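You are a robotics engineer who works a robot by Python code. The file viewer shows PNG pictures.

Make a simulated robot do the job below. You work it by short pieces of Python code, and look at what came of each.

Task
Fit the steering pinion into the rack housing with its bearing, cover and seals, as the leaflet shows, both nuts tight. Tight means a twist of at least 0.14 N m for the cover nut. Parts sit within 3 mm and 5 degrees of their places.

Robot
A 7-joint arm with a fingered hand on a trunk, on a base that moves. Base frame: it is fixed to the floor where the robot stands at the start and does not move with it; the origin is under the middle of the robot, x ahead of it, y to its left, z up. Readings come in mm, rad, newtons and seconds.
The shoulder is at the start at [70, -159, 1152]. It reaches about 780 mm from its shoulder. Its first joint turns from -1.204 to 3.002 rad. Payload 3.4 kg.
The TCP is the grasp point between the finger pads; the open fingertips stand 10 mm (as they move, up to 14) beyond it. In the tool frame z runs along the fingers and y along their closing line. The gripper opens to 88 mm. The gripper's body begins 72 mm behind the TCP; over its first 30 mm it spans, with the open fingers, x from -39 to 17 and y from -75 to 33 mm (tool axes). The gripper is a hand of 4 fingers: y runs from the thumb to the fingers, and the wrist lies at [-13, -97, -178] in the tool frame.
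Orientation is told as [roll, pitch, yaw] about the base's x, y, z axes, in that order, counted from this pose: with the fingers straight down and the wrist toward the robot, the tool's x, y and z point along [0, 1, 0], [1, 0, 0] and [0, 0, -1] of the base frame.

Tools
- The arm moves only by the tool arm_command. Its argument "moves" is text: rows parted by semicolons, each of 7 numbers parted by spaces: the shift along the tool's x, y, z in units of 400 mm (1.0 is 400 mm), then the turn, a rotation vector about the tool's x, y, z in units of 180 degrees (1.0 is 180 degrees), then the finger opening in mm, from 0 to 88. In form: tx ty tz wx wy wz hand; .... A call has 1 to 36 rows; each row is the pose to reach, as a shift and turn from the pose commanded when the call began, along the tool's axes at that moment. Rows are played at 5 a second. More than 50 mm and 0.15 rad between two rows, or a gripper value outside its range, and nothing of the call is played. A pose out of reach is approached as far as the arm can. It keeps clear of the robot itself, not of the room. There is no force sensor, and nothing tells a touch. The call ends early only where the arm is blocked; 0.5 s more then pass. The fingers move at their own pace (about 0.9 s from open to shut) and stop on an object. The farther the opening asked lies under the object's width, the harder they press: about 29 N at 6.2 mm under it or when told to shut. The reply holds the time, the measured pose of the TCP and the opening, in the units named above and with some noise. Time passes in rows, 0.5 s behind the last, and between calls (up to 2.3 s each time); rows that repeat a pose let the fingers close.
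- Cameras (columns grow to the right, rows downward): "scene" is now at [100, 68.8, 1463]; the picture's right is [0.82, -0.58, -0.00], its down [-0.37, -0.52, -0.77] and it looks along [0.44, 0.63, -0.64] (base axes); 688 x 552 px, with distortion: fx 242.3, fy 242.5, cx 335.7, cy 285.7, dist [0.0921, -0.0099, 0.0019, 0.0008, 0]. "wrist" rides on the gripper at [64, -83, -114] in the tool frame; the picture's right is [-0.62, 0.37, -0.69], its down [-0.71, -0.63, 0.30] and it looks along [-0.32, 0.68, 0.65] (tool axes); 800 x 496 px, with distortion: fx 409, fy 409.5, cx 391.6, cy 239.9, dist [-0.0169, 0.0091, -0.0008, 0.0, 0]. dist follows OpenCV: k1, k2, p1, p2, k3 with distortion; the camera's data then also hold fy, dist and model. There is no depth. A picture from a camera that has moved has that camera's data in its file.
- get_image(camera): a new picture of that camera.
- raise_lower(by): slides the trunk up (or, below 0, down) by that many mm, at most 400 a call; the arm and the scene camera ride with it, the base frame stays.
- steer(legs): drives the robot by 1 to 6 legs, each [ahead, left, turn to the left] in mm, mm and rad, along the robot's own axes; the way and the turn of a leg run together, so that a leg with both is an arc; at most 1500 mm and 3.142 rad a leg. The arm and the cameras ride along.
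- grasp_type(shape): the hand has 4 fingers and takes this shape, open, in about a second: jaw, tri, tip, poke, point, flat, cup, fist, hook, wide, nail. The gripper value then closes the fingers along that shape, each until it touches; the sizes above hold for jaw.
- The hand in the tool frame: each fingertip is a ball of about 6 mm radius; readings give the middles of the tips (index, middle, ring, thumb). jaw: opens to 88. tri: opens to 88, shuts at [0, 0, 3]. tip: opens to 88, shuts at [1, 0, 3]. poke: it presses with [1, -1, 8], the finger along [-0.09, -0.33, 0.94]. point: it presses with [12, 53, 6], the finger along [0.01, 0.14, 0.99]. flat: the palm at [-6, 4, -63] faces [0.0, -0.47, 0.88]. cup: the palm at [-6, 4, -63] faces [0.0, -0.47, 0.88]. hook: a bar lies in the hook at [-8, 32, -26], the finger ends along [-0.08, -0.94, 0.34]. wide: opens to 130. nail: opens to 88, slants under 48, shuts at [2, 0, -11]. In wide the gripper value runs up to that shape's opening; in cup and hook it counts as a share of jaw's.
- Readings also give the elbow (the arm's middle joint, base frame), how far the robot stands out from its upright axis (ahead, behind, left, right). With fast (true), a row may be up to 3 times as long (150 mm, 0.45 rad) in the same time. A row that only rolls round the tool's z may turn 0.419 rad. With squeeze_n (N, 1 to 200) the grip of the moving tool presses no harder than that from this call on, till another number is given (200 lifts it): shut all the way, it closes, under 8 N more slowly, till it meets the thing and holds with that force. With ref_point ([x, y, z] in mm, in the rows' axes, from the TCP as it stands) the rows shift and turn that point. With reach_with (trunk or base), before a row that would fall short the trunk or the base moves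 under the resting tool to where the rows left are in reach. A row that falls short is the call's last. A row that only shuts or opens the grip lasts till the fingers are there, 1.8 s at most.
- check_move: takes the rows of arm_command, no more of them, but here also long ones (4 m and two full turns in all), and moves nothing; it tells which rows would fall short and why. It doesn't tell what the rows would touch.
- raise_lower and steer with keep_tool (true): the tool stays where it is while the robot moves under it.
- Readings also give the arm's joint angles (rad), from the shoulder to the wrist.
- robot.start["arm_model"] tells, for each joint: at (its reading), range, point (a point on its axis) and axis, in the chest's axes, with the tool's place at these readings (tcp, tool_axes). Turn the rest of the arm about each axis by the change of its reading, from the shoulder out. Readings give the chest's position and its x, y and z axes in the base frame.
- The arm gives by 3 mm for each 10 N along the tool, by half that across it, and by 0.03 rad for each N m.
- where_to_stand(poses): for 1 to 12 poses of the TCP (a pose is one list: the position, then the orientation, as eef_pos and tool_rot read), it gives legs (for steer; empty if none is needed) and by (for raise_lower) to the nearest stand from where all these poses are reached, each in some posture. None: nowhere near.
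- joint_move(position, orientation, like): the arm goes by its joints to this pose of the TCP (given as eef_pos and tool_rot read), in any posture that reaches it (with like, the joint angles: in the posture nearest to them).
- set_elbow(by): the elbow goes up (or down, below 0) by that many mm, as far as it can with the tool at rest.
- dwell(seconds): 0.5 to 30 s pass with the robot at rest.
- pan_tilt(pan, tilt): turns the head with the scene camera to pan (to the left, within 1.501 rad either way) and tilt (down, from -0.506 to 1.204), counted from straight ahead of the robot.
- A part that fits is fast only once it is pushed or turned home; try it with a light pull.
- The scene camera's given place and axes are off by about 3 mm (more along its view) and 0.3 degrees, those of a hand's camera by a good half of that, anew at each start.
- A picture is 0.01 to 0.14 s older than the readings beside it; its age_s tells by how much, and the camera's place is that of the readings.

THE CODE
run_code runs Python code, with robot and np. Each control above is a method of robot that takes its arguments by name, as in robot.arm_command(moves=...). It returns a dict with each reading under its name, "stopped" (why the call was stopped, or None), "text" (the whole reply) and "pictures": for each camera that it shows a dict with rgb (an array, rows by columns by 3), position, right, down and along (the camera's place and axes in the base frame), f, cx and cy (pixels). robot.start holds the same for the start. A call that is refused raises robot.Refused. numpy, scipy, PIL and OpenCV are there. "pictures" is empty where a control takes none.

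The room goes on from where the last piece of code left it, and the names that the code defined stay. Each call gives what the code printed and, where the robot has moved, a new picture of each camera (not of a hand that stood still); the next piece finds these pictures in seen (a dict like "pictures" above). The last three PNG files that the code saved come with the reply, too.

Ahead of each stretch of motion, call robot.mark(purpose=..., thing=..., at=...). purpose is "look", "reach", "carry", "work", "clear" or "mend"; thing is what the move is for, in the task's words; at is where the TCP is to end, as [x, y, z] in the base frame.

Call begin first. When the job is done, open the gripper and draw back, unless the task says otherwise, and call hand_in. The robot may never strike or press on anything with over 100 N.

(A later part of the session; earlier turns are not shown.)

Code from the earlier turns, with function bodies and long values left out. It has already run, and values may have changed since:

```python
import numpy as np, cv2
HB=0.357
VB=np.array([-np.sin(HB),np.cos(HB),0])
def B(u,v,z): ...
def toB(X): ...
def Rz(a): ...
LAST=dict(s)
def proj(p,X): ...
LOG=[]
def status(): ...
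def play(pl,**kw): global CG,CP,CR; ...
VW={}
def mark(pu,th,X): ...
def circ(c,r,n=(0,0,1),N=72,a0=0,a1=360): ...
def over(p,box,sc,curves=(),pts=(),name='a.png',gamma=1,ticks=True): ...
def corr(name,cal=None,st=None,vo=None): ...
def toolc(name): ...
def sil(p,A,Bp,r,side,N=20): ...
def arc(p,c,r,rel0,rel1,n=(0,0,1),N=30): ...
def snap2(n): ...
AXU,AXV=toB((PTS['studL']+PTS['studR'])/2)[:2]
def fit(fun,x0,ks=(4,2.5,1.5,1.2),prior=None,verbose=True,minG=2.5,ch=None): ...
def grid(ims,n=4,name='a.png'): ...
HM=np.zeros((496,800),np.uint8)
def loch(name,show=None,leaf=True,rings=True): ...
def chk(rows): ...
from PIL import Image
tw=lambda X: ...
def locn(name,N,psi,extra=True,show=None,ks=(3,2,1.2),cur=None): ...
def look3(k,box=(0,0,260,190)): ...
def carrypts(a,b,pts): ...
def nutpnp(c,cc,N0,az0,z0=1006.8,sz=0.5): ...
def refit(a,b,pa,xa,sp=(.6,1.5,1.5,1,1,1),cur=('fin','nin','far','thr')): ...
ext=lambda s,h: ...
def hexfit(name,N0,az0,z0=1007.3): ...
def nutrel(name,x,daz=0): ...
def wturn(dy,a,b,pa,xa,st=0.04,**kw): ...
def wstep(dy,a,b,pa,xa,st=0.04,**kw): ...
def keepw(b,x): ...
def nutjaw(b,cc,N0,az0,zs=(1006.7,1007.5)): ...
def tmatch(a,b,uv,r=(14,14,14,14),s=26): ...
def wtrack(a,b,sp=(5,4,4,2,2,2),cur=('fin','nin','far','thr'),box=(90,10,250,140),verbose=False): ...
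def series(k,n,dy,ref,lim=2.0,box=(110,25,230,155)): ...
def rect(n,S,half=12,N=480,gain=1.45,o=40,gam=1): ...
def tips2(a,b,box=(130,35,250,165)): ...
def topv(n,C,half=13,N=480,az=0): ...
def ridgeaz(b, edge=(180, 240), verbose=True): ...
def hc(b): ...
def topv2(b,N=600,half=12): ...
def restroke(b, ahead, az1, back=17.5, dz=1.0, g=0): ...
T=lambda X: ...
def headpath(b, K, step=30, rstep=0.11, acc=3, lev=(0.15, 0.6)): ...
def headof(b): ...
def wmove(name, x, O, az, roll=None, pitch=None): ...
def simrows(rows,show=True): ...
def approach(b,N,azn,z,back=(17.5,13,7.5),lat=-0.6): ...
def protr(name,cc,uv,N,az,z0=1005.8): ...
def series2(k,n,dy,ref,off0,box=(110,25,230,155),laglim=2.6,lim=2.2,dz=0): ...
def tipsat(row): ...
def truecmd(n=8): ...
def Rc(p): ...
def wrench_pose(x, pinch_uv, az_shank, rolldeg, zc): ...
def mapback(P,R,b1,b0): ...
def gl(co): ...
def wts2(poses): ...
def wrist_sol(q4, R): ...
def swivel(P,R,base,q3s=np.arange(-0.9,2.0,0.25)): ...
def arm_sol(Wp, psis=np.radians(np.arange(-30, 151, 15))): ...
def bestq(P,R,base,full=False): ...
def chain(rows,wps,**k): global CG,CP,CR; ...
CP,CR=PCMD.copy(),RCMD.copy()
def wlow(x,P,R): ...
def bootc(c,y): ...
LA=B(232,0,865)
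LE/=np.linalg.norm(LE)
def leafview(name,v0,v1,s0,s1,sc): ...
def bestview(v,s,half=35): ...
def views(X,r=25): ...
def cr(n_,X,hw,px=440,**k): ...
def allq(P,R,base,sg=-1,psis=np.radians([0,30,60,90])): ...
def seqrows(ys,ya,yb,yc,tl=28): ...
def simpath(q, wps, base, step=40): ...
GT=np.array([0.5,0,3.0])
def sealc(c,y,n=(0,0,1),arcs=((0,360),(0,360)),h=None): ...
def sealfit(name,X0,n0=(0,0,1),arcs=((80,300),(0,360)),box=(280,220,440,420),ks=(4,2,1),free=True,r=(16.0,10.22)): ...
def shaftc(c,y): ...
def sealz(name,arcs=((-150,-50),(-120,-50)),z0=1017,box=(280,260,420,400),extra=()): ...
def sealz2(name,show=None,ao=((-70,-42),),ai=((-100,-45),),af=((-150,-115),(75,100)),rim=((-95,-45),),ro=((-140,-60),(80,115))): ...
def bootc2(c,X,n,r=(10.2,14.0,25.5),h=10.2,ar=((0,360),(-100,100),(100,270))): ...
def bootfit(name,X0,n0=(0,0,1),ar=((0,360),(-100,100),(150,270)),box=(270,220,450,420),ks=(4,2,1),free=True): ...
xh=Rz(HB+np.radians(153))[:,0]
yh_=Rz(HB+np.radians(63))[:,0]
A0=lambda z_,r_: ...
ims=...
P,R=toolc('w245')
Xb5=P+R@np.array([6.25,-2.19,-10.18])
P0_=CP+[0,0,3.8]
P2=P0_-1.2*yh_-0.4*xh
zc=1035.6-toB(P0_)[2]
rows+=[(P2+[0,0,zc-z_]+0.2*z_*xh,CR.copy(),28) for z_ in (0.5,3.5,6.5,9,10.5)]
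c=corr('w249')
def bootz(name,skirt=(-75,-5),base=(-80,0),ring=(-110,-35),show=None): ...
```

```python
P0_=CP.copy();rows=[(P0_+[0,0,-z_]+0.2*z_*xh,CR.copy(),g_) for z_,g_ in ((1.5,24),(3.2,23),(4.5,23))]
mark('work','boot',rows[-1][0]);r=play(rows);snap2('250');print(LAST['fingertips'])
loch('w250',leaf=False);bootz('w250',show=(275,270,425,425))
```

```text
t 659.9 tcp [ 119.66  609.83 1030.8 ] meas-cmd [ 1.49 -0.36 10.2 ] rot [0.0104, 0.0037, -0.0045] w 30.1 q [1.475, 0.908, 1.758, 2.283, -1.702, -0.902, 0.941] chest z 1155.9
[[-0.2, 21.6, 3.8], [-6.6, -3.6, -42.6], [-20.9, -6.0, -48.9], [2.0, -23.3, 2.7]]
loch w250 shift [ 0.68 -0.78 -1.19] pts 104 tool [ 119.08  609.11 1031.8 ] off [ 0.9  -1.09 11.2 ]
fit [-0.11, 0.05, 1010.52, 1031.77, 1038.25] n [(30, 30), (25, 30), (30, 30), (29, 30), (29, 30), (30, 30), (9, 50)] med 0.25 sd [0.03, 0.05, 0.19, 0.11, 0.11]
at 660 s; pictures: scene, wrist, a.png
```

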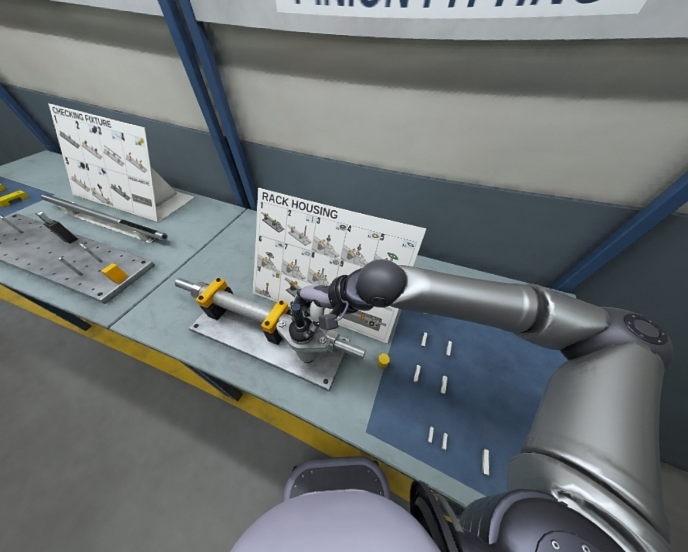

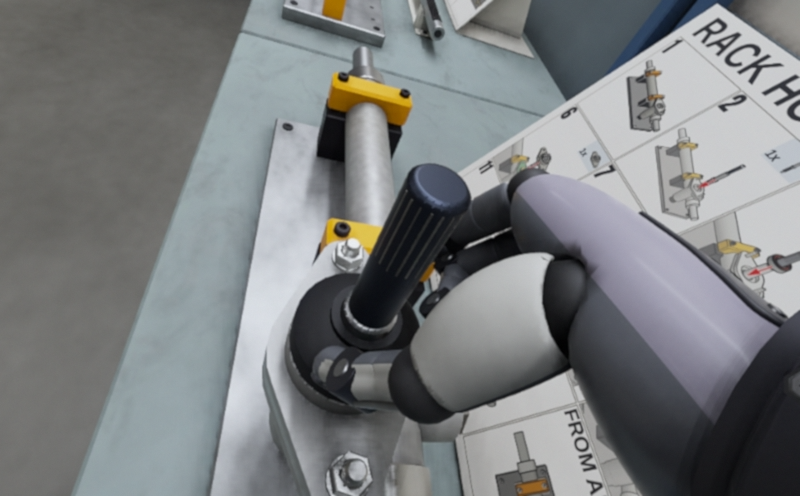

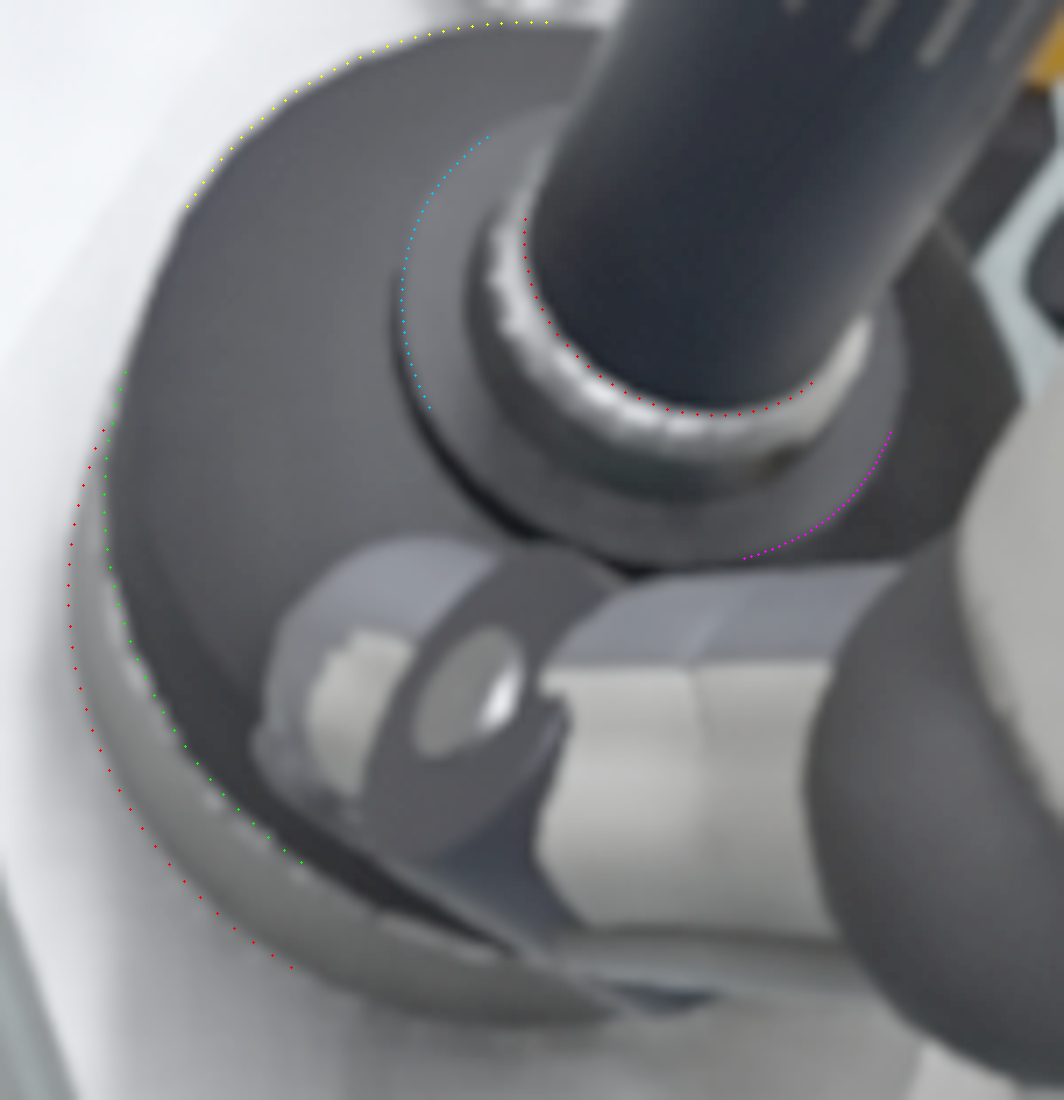

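```python
import inspect
status()
w,s=snap2('251')
CAP=B(178.7,434.2,893.5)
print(proj(s,CAP),proj(w,CAP))
Image.fromarray(w['rgb']).resize((1200,744),Image.BICUBIC).save('a.png')
Image.fromarray(s['rgb']).resize((1376,1104),Image.BICUBIC).save('b.png')
print(views(B(178.7,434.2,880)))
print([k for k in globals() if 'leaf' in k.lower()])
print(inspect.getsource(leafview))
print(LAST['text'])
```

```text
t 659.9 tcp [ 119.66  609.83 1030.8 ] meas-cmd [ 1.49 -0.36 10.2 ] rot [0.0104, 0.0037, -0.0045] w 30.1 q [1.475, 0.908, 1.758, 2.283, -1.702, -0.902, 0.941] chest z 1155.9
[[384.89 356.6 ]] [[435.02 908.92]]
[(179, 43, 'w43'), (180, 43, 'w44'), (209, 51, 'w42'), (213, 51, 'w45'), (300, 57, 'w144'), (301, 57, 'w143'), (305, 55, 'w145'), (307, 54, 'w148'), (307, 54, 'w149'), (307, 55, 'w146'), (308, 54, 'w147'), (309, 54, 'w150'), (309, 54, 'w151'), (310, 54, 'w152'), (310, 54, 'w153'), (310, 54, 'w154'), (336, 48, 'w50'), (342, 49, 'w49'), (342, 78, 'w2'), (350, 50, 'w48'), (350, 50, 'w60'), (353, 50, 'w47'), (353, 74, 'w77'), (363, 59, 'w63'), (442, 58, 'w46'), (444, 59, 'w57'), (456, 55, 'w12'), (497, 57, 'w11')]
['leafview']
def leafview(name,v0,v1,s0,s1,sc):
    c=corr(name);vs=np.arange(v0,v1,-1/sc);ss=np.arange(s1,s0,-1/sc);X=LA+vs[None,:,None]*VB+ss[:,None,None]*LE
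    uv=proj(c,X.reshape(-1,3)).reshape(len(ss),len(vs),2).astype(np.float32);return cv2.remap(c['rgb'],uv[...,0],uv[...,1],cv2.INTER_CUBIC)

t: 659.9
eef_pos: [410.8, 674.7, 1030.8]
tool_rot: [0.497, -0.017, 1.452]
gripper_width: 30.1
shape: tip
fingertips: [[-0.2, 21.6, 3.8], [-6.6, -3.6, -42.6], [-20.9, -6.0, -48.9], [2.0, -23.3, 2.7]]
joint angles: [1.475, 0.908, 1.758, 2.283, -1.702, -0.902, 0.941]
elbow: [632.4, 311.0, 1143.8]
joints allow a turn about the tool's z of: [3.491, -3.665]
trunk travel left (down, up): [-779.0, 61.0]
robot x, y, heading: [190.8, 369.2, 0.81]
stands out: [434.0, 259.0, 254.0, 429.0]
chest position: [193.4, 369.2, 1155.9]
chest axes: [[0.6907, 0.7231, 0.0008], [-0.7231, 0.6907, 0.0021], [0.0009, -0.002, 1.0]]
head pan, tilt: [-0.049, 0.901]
at 660 s; pictures: a.png, b.png
```

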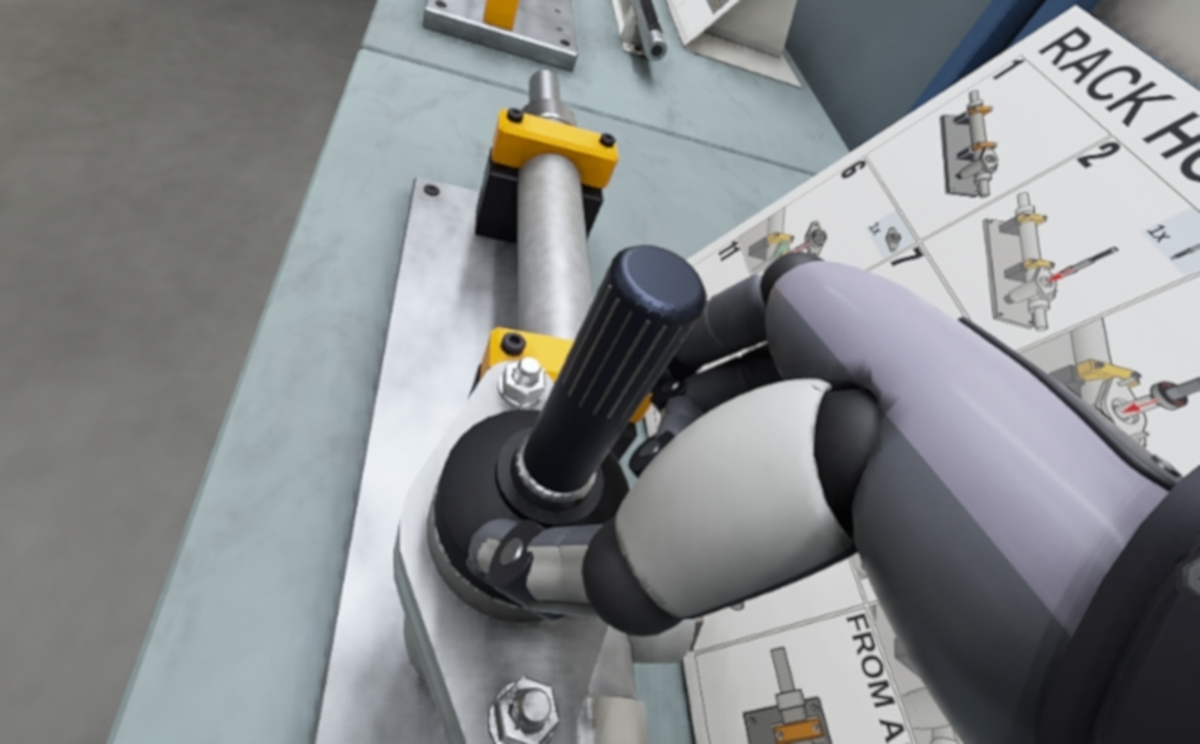

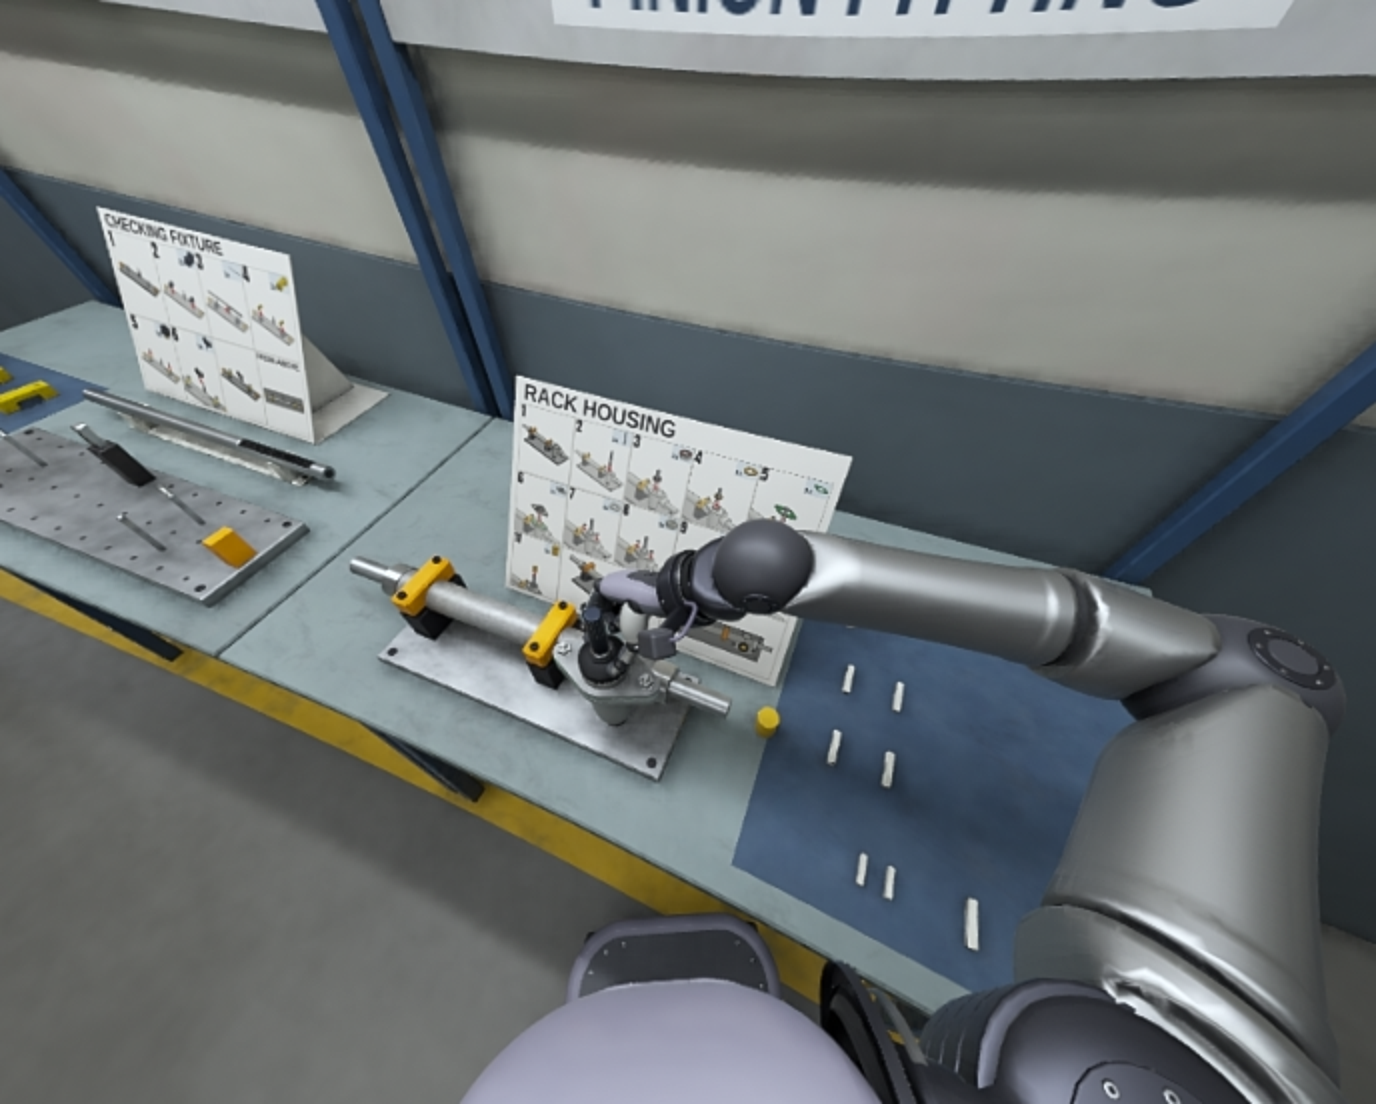

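```python
print(LA,LE,toB(LA))
# best views for leaflet regions
def lviews(v,s_):
    X=LA+v*VB+s_*LE;out=[]
    for n_ in VW:
        if n_[0]!='w': continue
        c=corr(n_);dv=X-c['position']
        if dv@c['along']<30: continue
        uv=proj(c,X)[0];pr=45*409/np.linalg.norm(dv)
        if uv.min()<pr or uv[0]>799-pr or uv[1]>495-pr or HM[int(uv[1]),int(uv[0])]: continue
        out.append((round(np.linalg.norm(dv)),n_))
    return sorted(out)[:10]
im=leafview('s251',860-toB(LA)[1],430-toB(LA)[1],-10,310,2.5)
Image.fromarray(im).save('a.png')
for v in (815,730,640,560,480):
    for s_ in (45,130):
        print(v,s_,lviews(v-toB(LA)[1],s_))
```

```text
[729.17 142.58 865.  ] [0.47 0.18 0.87] [232.  -0. 865.]
815 45 [(348, 'w177'), (352, 'w188'), (352, 'w193'), (354, 'w176'), (355, 'w189'), (355, 'w194'), (355, 'w195'), (355, 'w196'), (357, 'w127'), (357, 'w190')]
815 130 [(350, 'w177'), (352, 'w188'), (352, 'w193'), (354, 'w189'), (354, 'w194'), (354, 'w195'), (354, 'w196'), (355, 'w176'), (357, 'w190'), (359, 'w187')]
730 45 [(296, 'w123'), (296, 'w80'), (297, 'w124'), (297, 'w125'), (297, 'w126'), (298, 'w121'), (298, 'w122'), (301, 'w119'), (302, 'w79'), (306, 'w118')]
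730 130 [(315, 'w1'), (323, 'w188'), (324, 'w177'), (324, 'w189'), (324, 'w193'), (326, 'w176'), (326, 'w190'), (326, 'w194'), (326, 'w195'), (326, 'w196')]
640 45 [(264, 'w102'), (266, 'w108'), (267, 'w99'), (271, 'w105'), (273, 'w103'), (289, 'w128'), (293, 'w107'), (295, 'w111'), (295, 'w120'), (296, 'w106')]
640 130 [(286, 'w128'), (291, 'w26'), (291, 'w39'), (296, 'w28'), (296, 'w98'), (297, 'w25'), (297, 'w27'), (297, 'w29'), (299, 'w50'), (301, 'w119')]
560 45 [(282, 'w102'), (284, 'w108'), (284, 'w99'), (287, 'w105'), (288, 'w103'), (302, 'w107'), (304, 'w106'), (307, 'w104'), (307, 'w111'), (307, 'w70')]
560 130 [(293, 'w107'), (295, 'w106'), (295, 'w111'), (297, 'w112'), (299, 'w104'), (300, 'w70'), (301, 'w94'), (302, 'w50'), (303, 'w109'), (303, 'w98')]
480 45 [(255, 'w42'), (259, 'w45'), (319, 'w102'), (320, 'w99'), (321, 'w108'), (323, 'w105'), (324, 'w103'), (338, 'w111'), (340, 'w112'), (342, 'w2')]
480 130 [(301, 'w2'), (304, 'w102'), (306, 'w108'), (307, 'w99'), (310, 'w105'), (310, 'w77'), (311, 'w103'), (320, 'w93'), (322, 'w92'), (326, 'w111')]
at 660 s; pictures: a.png
```

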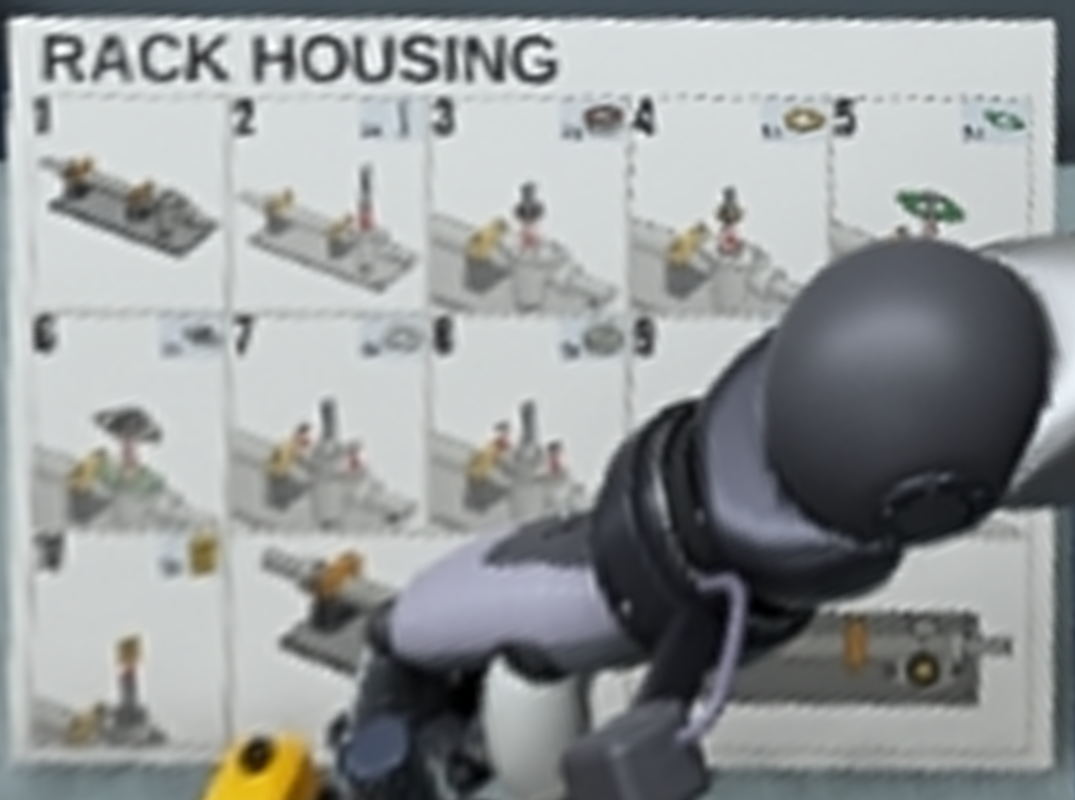

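```python
ims=[leafview(n,850,600,5,100,5) for n in ('w188','w123')]
Image.fromarray(np.vstack(ims)).save('a.png')
ims=[leafview(n,720,590,5,100,8) for n in ('w102',)]
Image.fromarray(np.vstack(ims)).save('b.png')
```

```text
at 660 s; pictures: a.png, b.png
```

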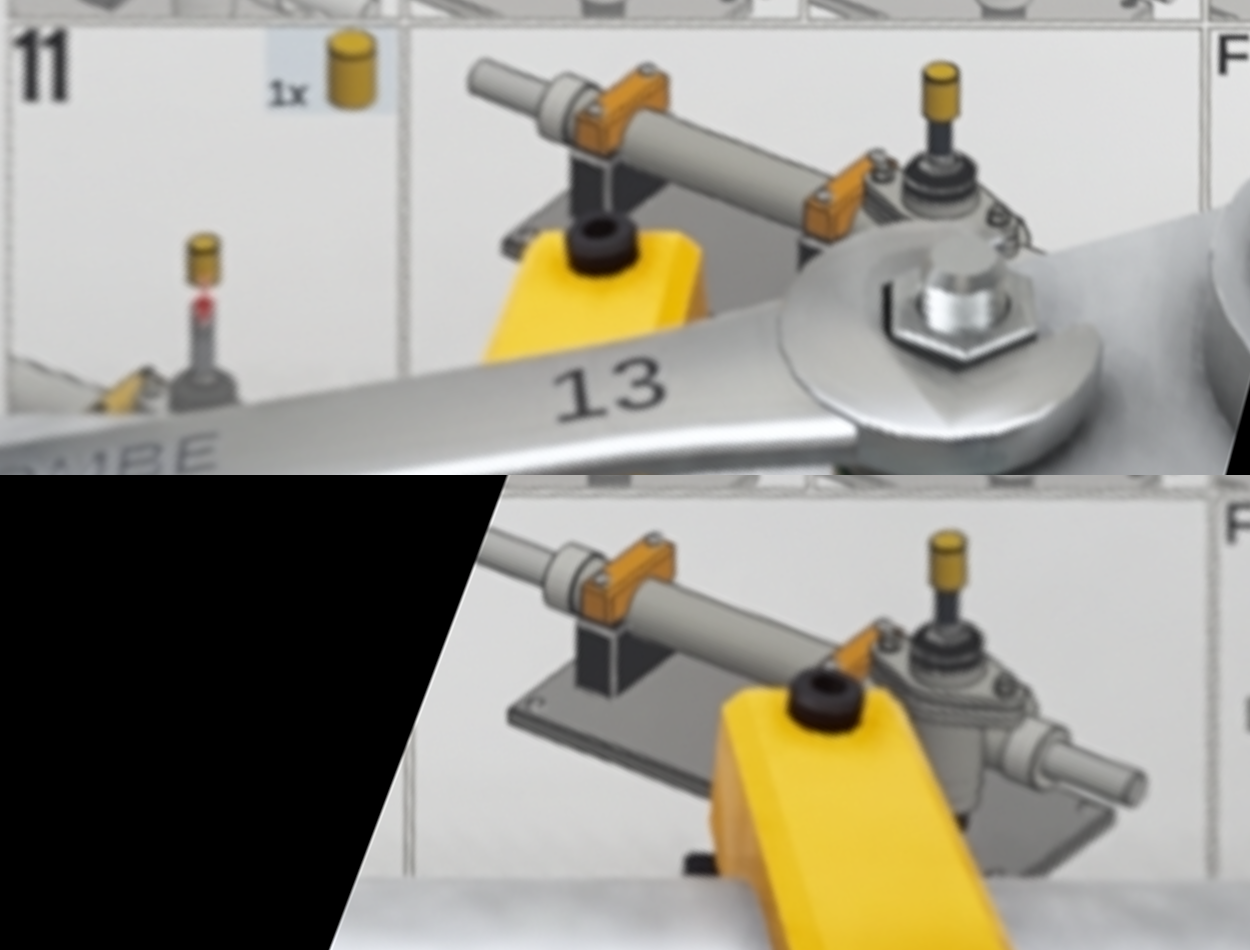

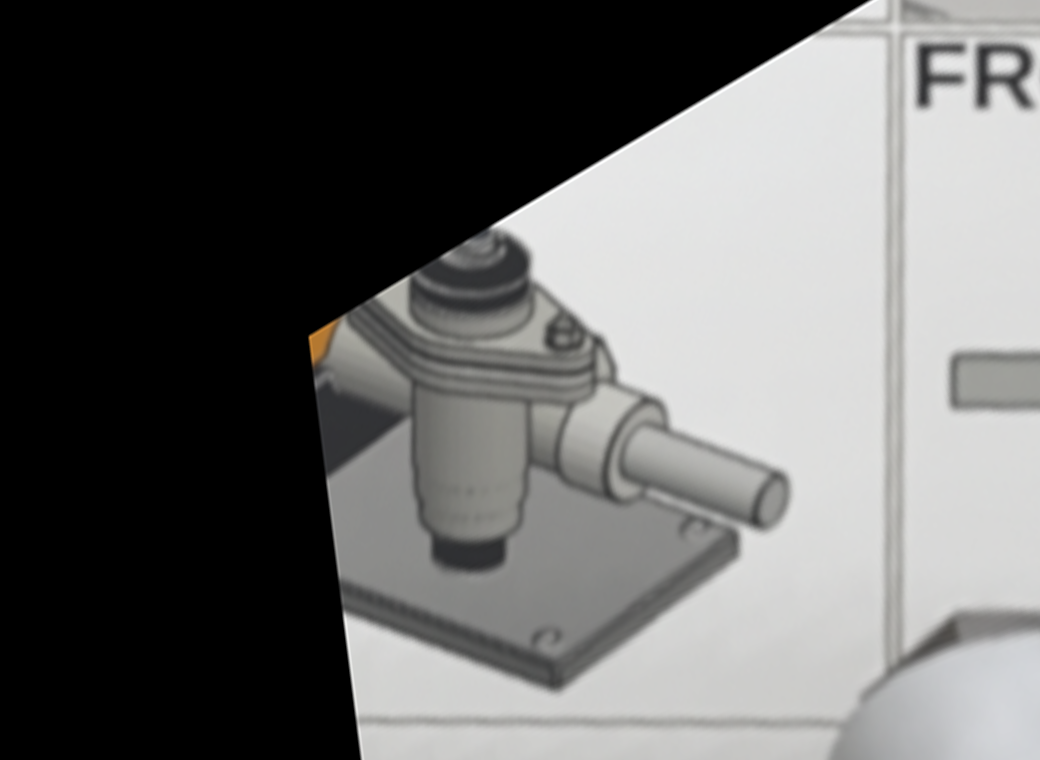

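```python
loch('w251',leaf=False)
print(bootz('w251'))
P,R=toolc('w251');print(toB(P),toB(P+R@GT),toB(CP+CR@GT))
print(np.round(Rz(-HB)@CR,3))
for l in LOG[-12:]:
    print(toB(l[0]),toB(np.array(l[2]['eef_pos'])),l[2]['gripper_width'],l[2]['fingertips'][0],l[2]['fingertips'][3],l[2]['t'])
```

```text
loch w251 shift [ 0.69 -0.8  -1.21] pts 104 tool [ 119.07  609.13 1031.83] off [ 0.89 -1.06 11.23]
fit [-0.12, 0.05, 1010.59, 1031.83, 1038.3] n [(30, 30), (25, 30), (30, 30), (29, 30), (29, 30), (30, 30), (8, 50)] med 0.24 sd [0.03, 0.05, 0.2, 0.12, 0.11]
[  -0.12    0.05 1010.59 1031.83 1038.3 ]
[ 119.07  609.13 1031.83] [ 117.42  610.02 1029.43] [ 116.53  611.05 1018.19]
[[-0.79  0.45 -0.42]
 [ 0.4   0.89  0.22]
 [ 0.47  0.01 -0.88]]
[ 121.62  608.72 1048.5 ] [ 121.54  608.28 1049.5 ] 30.5 [-0.1, 19.3, 3.0] [0.8, -20.9, 1.4] 629.4
[ 122.31  608.84 1022.  ] [ 125.22  608.72 1023.9 ] 28.5 [-0.3, 16.7, 2.0] [1.2, -17.9, 2.0] 631.8
[ 118.51  609.14 1014.5 ] [ 122.49  608.56 1023.6 ] 23.2 [0.5, 15.0, 2.5] [0.0, -15.2, 1.1] 634.1
[318.69  44.28 911.91] [317.86  44.42 911.5 ] 68.8 [-0.2, 40.9, 3.0] [0.1, -41.6, 2.6] 640.1
[317.36  44.38 870.15] [317.99  44.48 870.1 ] 63.2 [-0.1, 37.9, 2.8] [-0.2, -37.8, 2.9] 641.5
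[316.16  44.18 870.15] [316.95  44.55 869.6 ] 43.8 [0.1, 25.5, 2.8] [1.2, -30.7, 3.0] 642.9
[316.16  44.18 898.15] [315.58  44.31 898.4 ] 43.7 [1.3, 26.1, 3.2] [-0.9, -30.6, 3.1] 644.5
[ 127.29  575.42 1121.07] [ 128.79  576.22 1121.9 ] 43.2 [1.3, 26.1, 3.2] [1.7, -31.2, 2.8] 649.7
[ 120.63  609.58 1038.69] [ 122.06  608.83 1039.5 ] 43.2 [1.3, 26.1, 3.2] [0.5, -30.7, 3.6] 653.1
[ 121.03  610.08 1013.69] [ 121.22  610.   1018.3 ] 43.1 [-0.1, 26.3, 3.0] [2.0, -31.3, 2.6] 655.3
[ 118.98  609.78 1025.1 ] [ 119.47  609.9  1030.9 ] 30.7 [-0.2, 21.6, 3.8] [0.8, -22.8, 3.1] 659.0
[ 118.17  610.19 1020.6 ] [ 119.66  609.83 1030.8 ] 30.1 [-0.2, 21.6, 3.8] [2.0, -23.3, 2.7] 659.9
at 660 s; pictures: none, as the robot has not moved
```

```python
Pk=B(AXU-0.5,AXV+0.7,1015.3)-CR@GT
print(toB(Pk))
mark('work','boot',Pk)
up=np.array([0,0,1.])
xy=lambda z:np.r_[Pk[:2],z]
rows=[((CP+xy(CP[2]))/2+5*up,CR,23),(xy(1032.0),CR,30),(xy(1032.0),CR,44),(xy(1030.0),CR,58),(xy(1026.0),CR,58),(xy(1021.5),CR,58),(xy(Pk[2]),CR,58)]
chk(rows)
play(rows)
print(LAST['fingertips'])
w,s=snap2('252')
loch('w252',leaf=False)
over(corr('w252'),(200,200,520,460),4,gamma=0.7)
```

```text
[ 119.89  608.58 1017.71]
7 every row is in reach
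t 662.3 tcp [ 119.02  607.83 1017.9 ] meas-cmd [-0.88 -0.75  0.19] rot [-0.0017, 0.0041, -0.0045] w 57.1 q [1.422, 0.913, 1.761, 2.288, -1.742, -0.901, 0.935] chest z 1158.1
[[-0.4, 34.1, 3.1], [-6.6, -3.1, -39.9], [-20.0, -6.3, -46.9], [-0.3, -35.6, 3.8]]
loch w252 shift [-0.19  0.01 -0.62] pts 99 tool [ 119.2   608.31 1018.92] off [-0.69 -0.28  1.21]
at 662 s; pictures: scene, wrist, a.png
```

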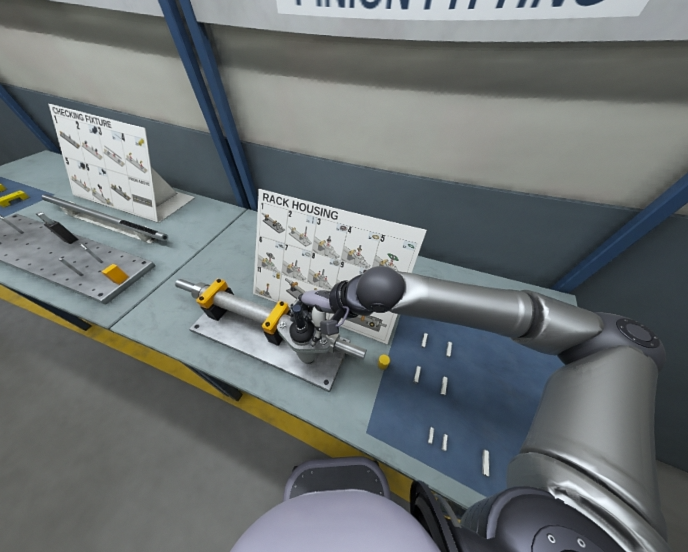

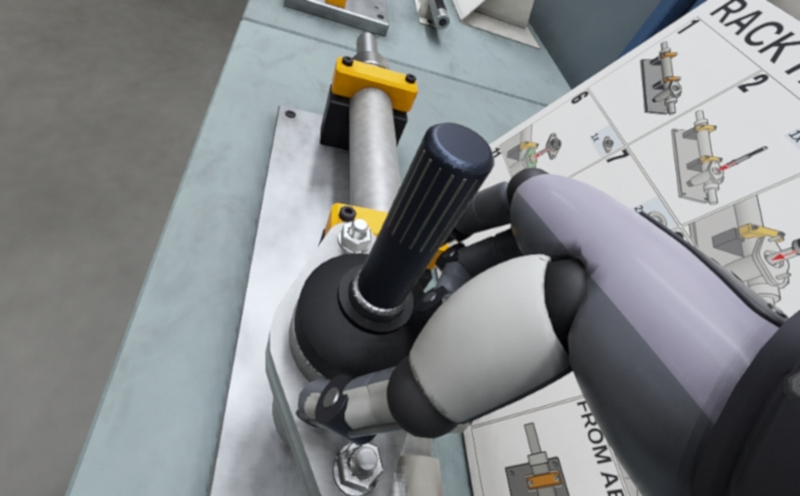

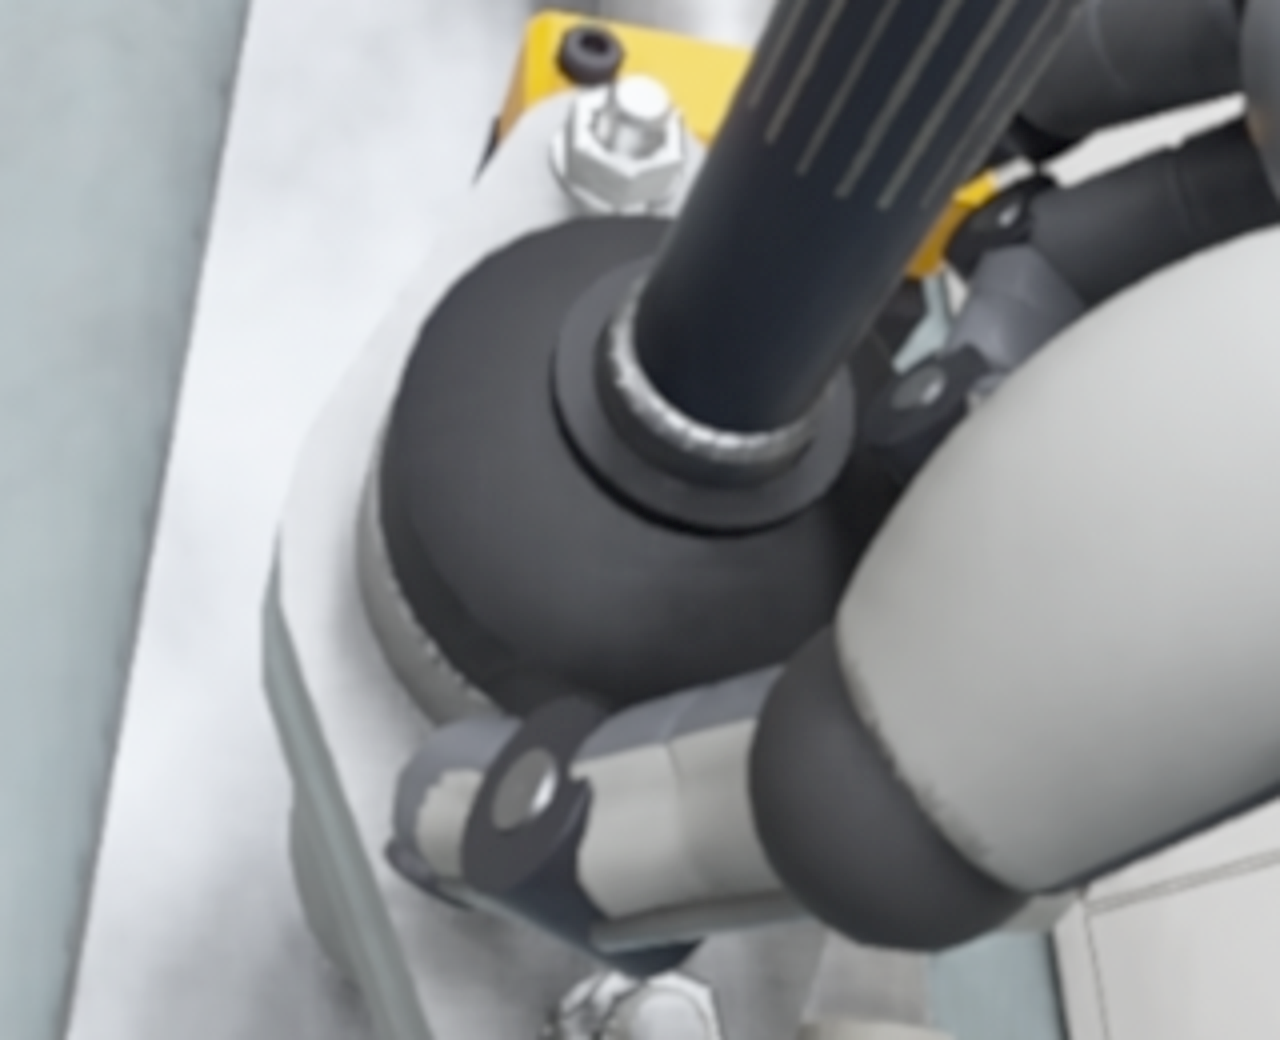

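```python
y0=bootz('w252')
mark('work','boot',CP+3*up)
play([(CP.copy(),CR,0),(CP+1.5*up,CR,0),(CP+3.0*up,CR,0)],squeeze_n=6)
print(LAST['fingertips'])
w,s=snap2('253')
loch('w253',leaf=False)
y1=bootz('w253',show=(250,200,520,460))
```

```text
fit [-0.14, -0.02, 1010.69, 1031.59, 1038.05] n [(23, 30), (30, 30), (30, 30), (30, 30), (30, 30), (30, 30), (9, 50)] med 0.21 sd [0.03, 0.05, 0.19, 0.11, 0.1]
t 664.1 tcp [ 120.11  609.03 1019.2 ] meas-cmd [ 0.21  0.44 -1.51] rot [-0.0025, 0.0052, -0.0055] w 45.0 q [1.426, 0.911, 1.761, 2.29, -1.742, -0.904, 0.941] chest z 1158.3
[[0.4, 27.9, 2.2], [-7.4, -2.9, -48.1], [-21.1, -6.4, -52.9], [-0.2, -30.7, 2.5]]
loch w253 shift [ 1.72 -0.48 -1.1 ] pts 97 tool [ 118.92  608.59 1019.84] off [-0.97  0.01 -0.86]
fit [-0.14, -0.1, 1010.59, 1031.74, 1038.09] n [(25, 30), (23, 30), (30, 30), (30, 30), (30, 30), (30, 30), (10, 50)] med 0.16 sd [0.03, 0.06, 0.2, 0.12, 0.12]
at 664 s; pictures: scene, wrist, a.png
```

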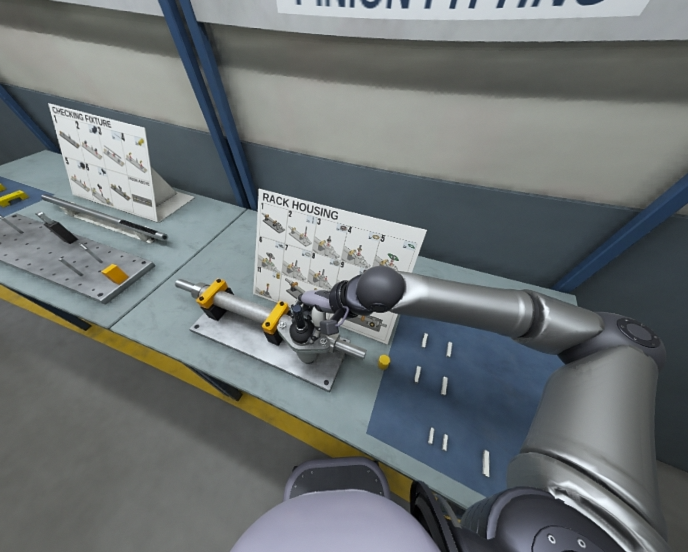

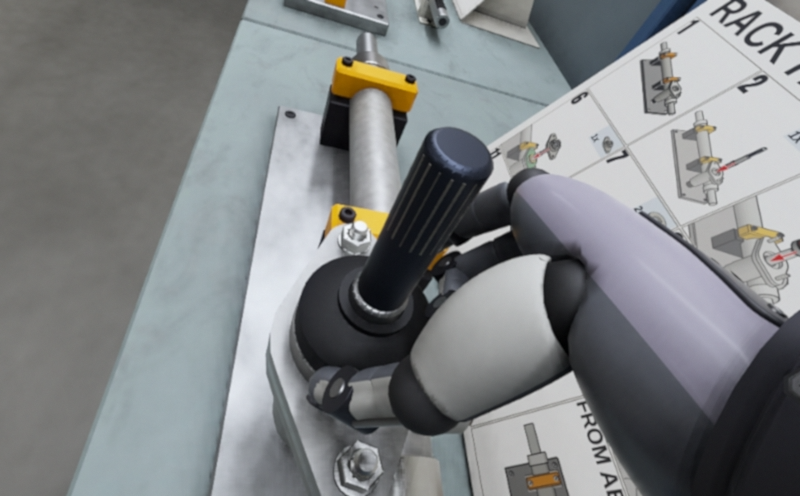

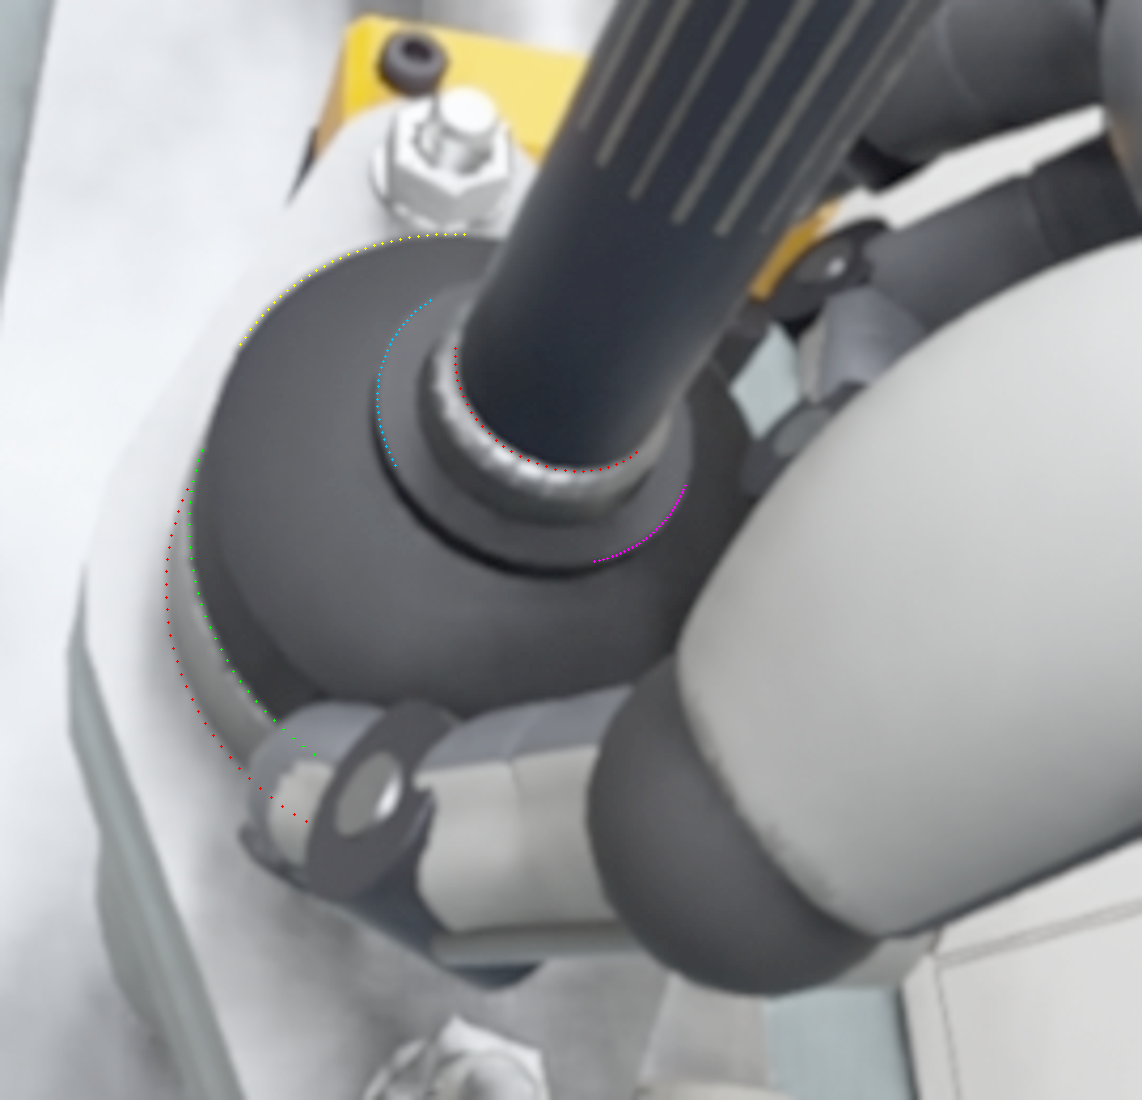

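```python
ims=[]
for n in ('w43','w42','w144','w2','w50','s253'):
    c=corr(n);X=B(178.7,434.2,877);uv=proj(c,X)[0];d=np.linalg.norm(X-c['position']);h=int(40*c['f']/d)+1
    box=(int(uv[0])-h,int(uv[1])-h,int(uv[0])+h,int(uv[1])+h)
    im=over(c,box,420/(2*h),[circ(B(178.7,434.2,893.5),13),circ(B(178.7,434.2,860),13)],name=None)
    ims.append(cv2.resize(im,(420,420)))
Image.fromarray(np.vstack([np.hstack(ims[:3]),np.hstack(ims[3:])])).save('a.png')
c=corr('w42');over(c,(0,0,800,496),1.5,name='b.png')
```

```text
at 664 s; pictures: a.png, b.png
```

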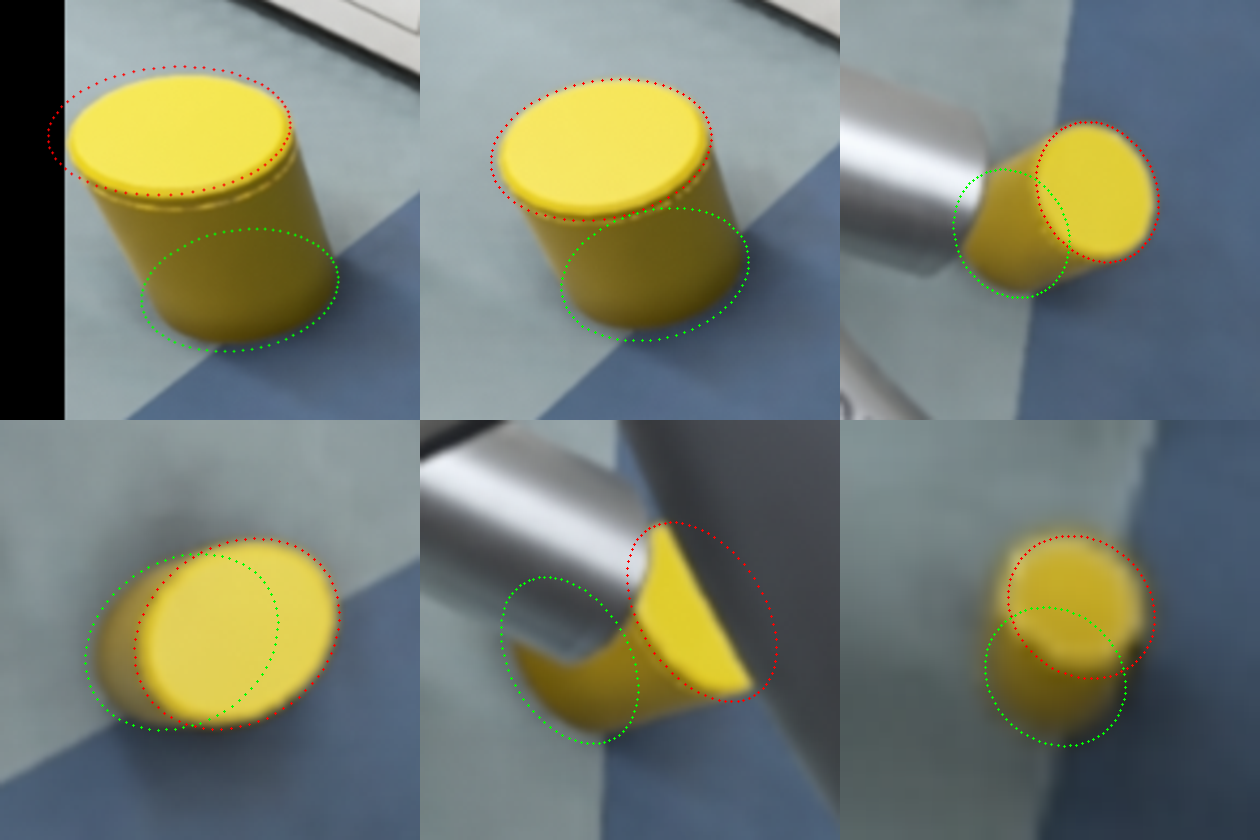

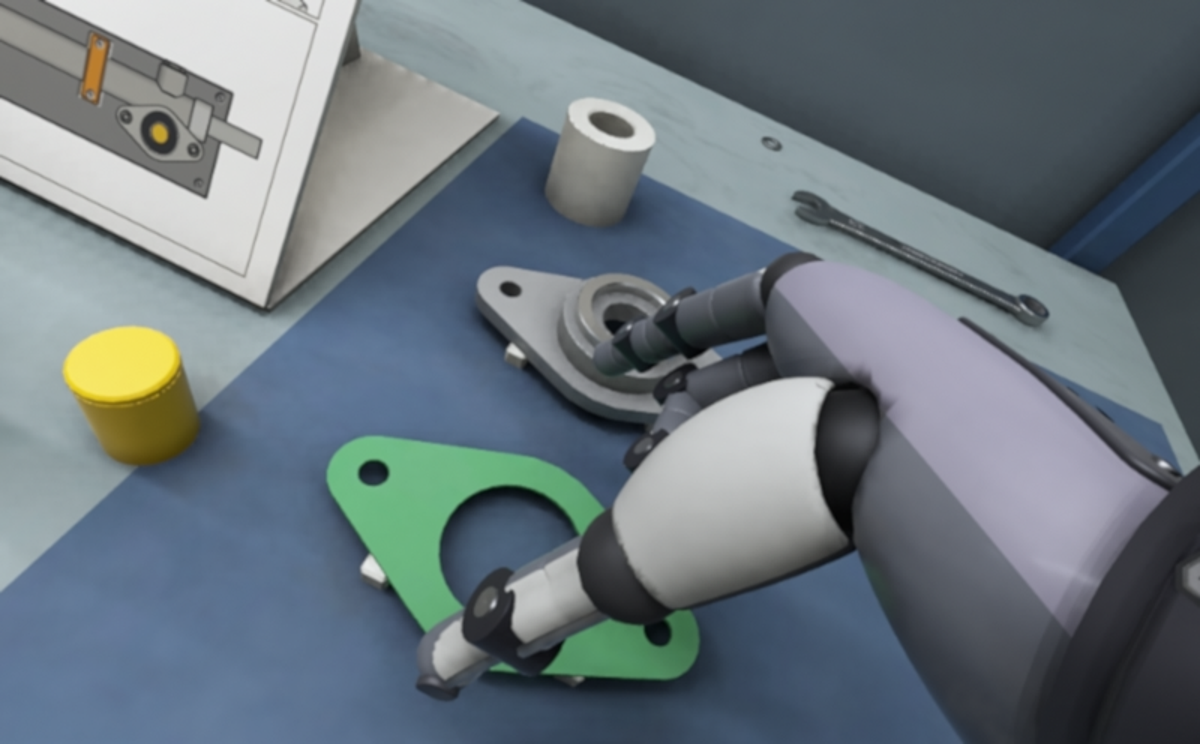

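```python
def capc(c,T,n,r,h,top=(95,265),bot=(-80,80),sd=(3,None),dz=1.0):
    n=np.array(n,float);n/=np.linalg.norm(n);out=[]
    if top: out.append((c,arc(c,T-n*dz*0.3,r-0.6,*top,n=n),0))
    if bot: out.append((c,arc(c,T-n*h,r,*bot,n=n),0))
    for sg in (-1,1): out.append((c,sil(c,T-n*4,T-n*(h-2),r,sg),0))
    return out
ims=[]
for n,x0 in (('w42',[178.9,434,893]),('w43',[179,433,892.5]),('w144',[178.7,434.2,893.5])):
    c=corr(n)
    fn_=lambda y:capc(c,B(y[0],y[1],861+y[3]),(0,0,1),y[2],y[3])
    y=fit(fn_,[x0[0],x0[1],12.4,32],ks=(4,2.5,1.5,1),minG=1.0)
    X=B(178.7,434.2,877);uv=proj(c,X)[0];d=np.linalg.norm(X-c['position']);h=int(35*c['f']/d)+1
    box=(int(uv[0])-h,int(uv[1])-h,int(uv[0])+h,int(uv[1])+h)
    ims.append(cv2.resize(over(c,box,440/(2*h),[a[1] for a in fn_(y)],name=None),(440,440)))
# rack end
ims2=[]
for n in ('w144','s253','w2'):
    c=corr(n);X=B(155,480,930);uv=proj(c,X)[0];d=np.linalg.norm(X-c['position']);h=int(70*c['f']/d)+1
    box=(int(uv[0])-h,int(uv[1])-h,int(uv[0])+h,int(uv[1])+h)
    ims2.append(cv2.resize(over(c,box,440/(2*h),[circ(B(150,480,938),11,VB),circ(B(150,530,938),11,VB)],name=None),(440,440)))
Image.fromarray(np.vstack([np.hstack(ims),np.hstack(ims2)])).save('a.png')
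```

```text
fit [179.45, 434.77, 12.33, 33.05] n [(22, 30), (30, 30), (20, 20), (20, 20)] med 0.13 sd [0.05, 0.06, 0.03, 0.13]
fit [179.19, 433.36, 12.2, 32.54] n [(25, 30), (29, 30), (20, 20), (19, 20)] med 0.12 sd [0.04, 0.06, 0.03, 0.08]
fit [178.83, 434.37, 12.49, 33.04] n [(29, 30), (17, 30), (16, 20), (19, 20)] med 0.12 sd [0.1, 0.13, 0.07, 0.32]
at 664 s; pictures: a.png
```

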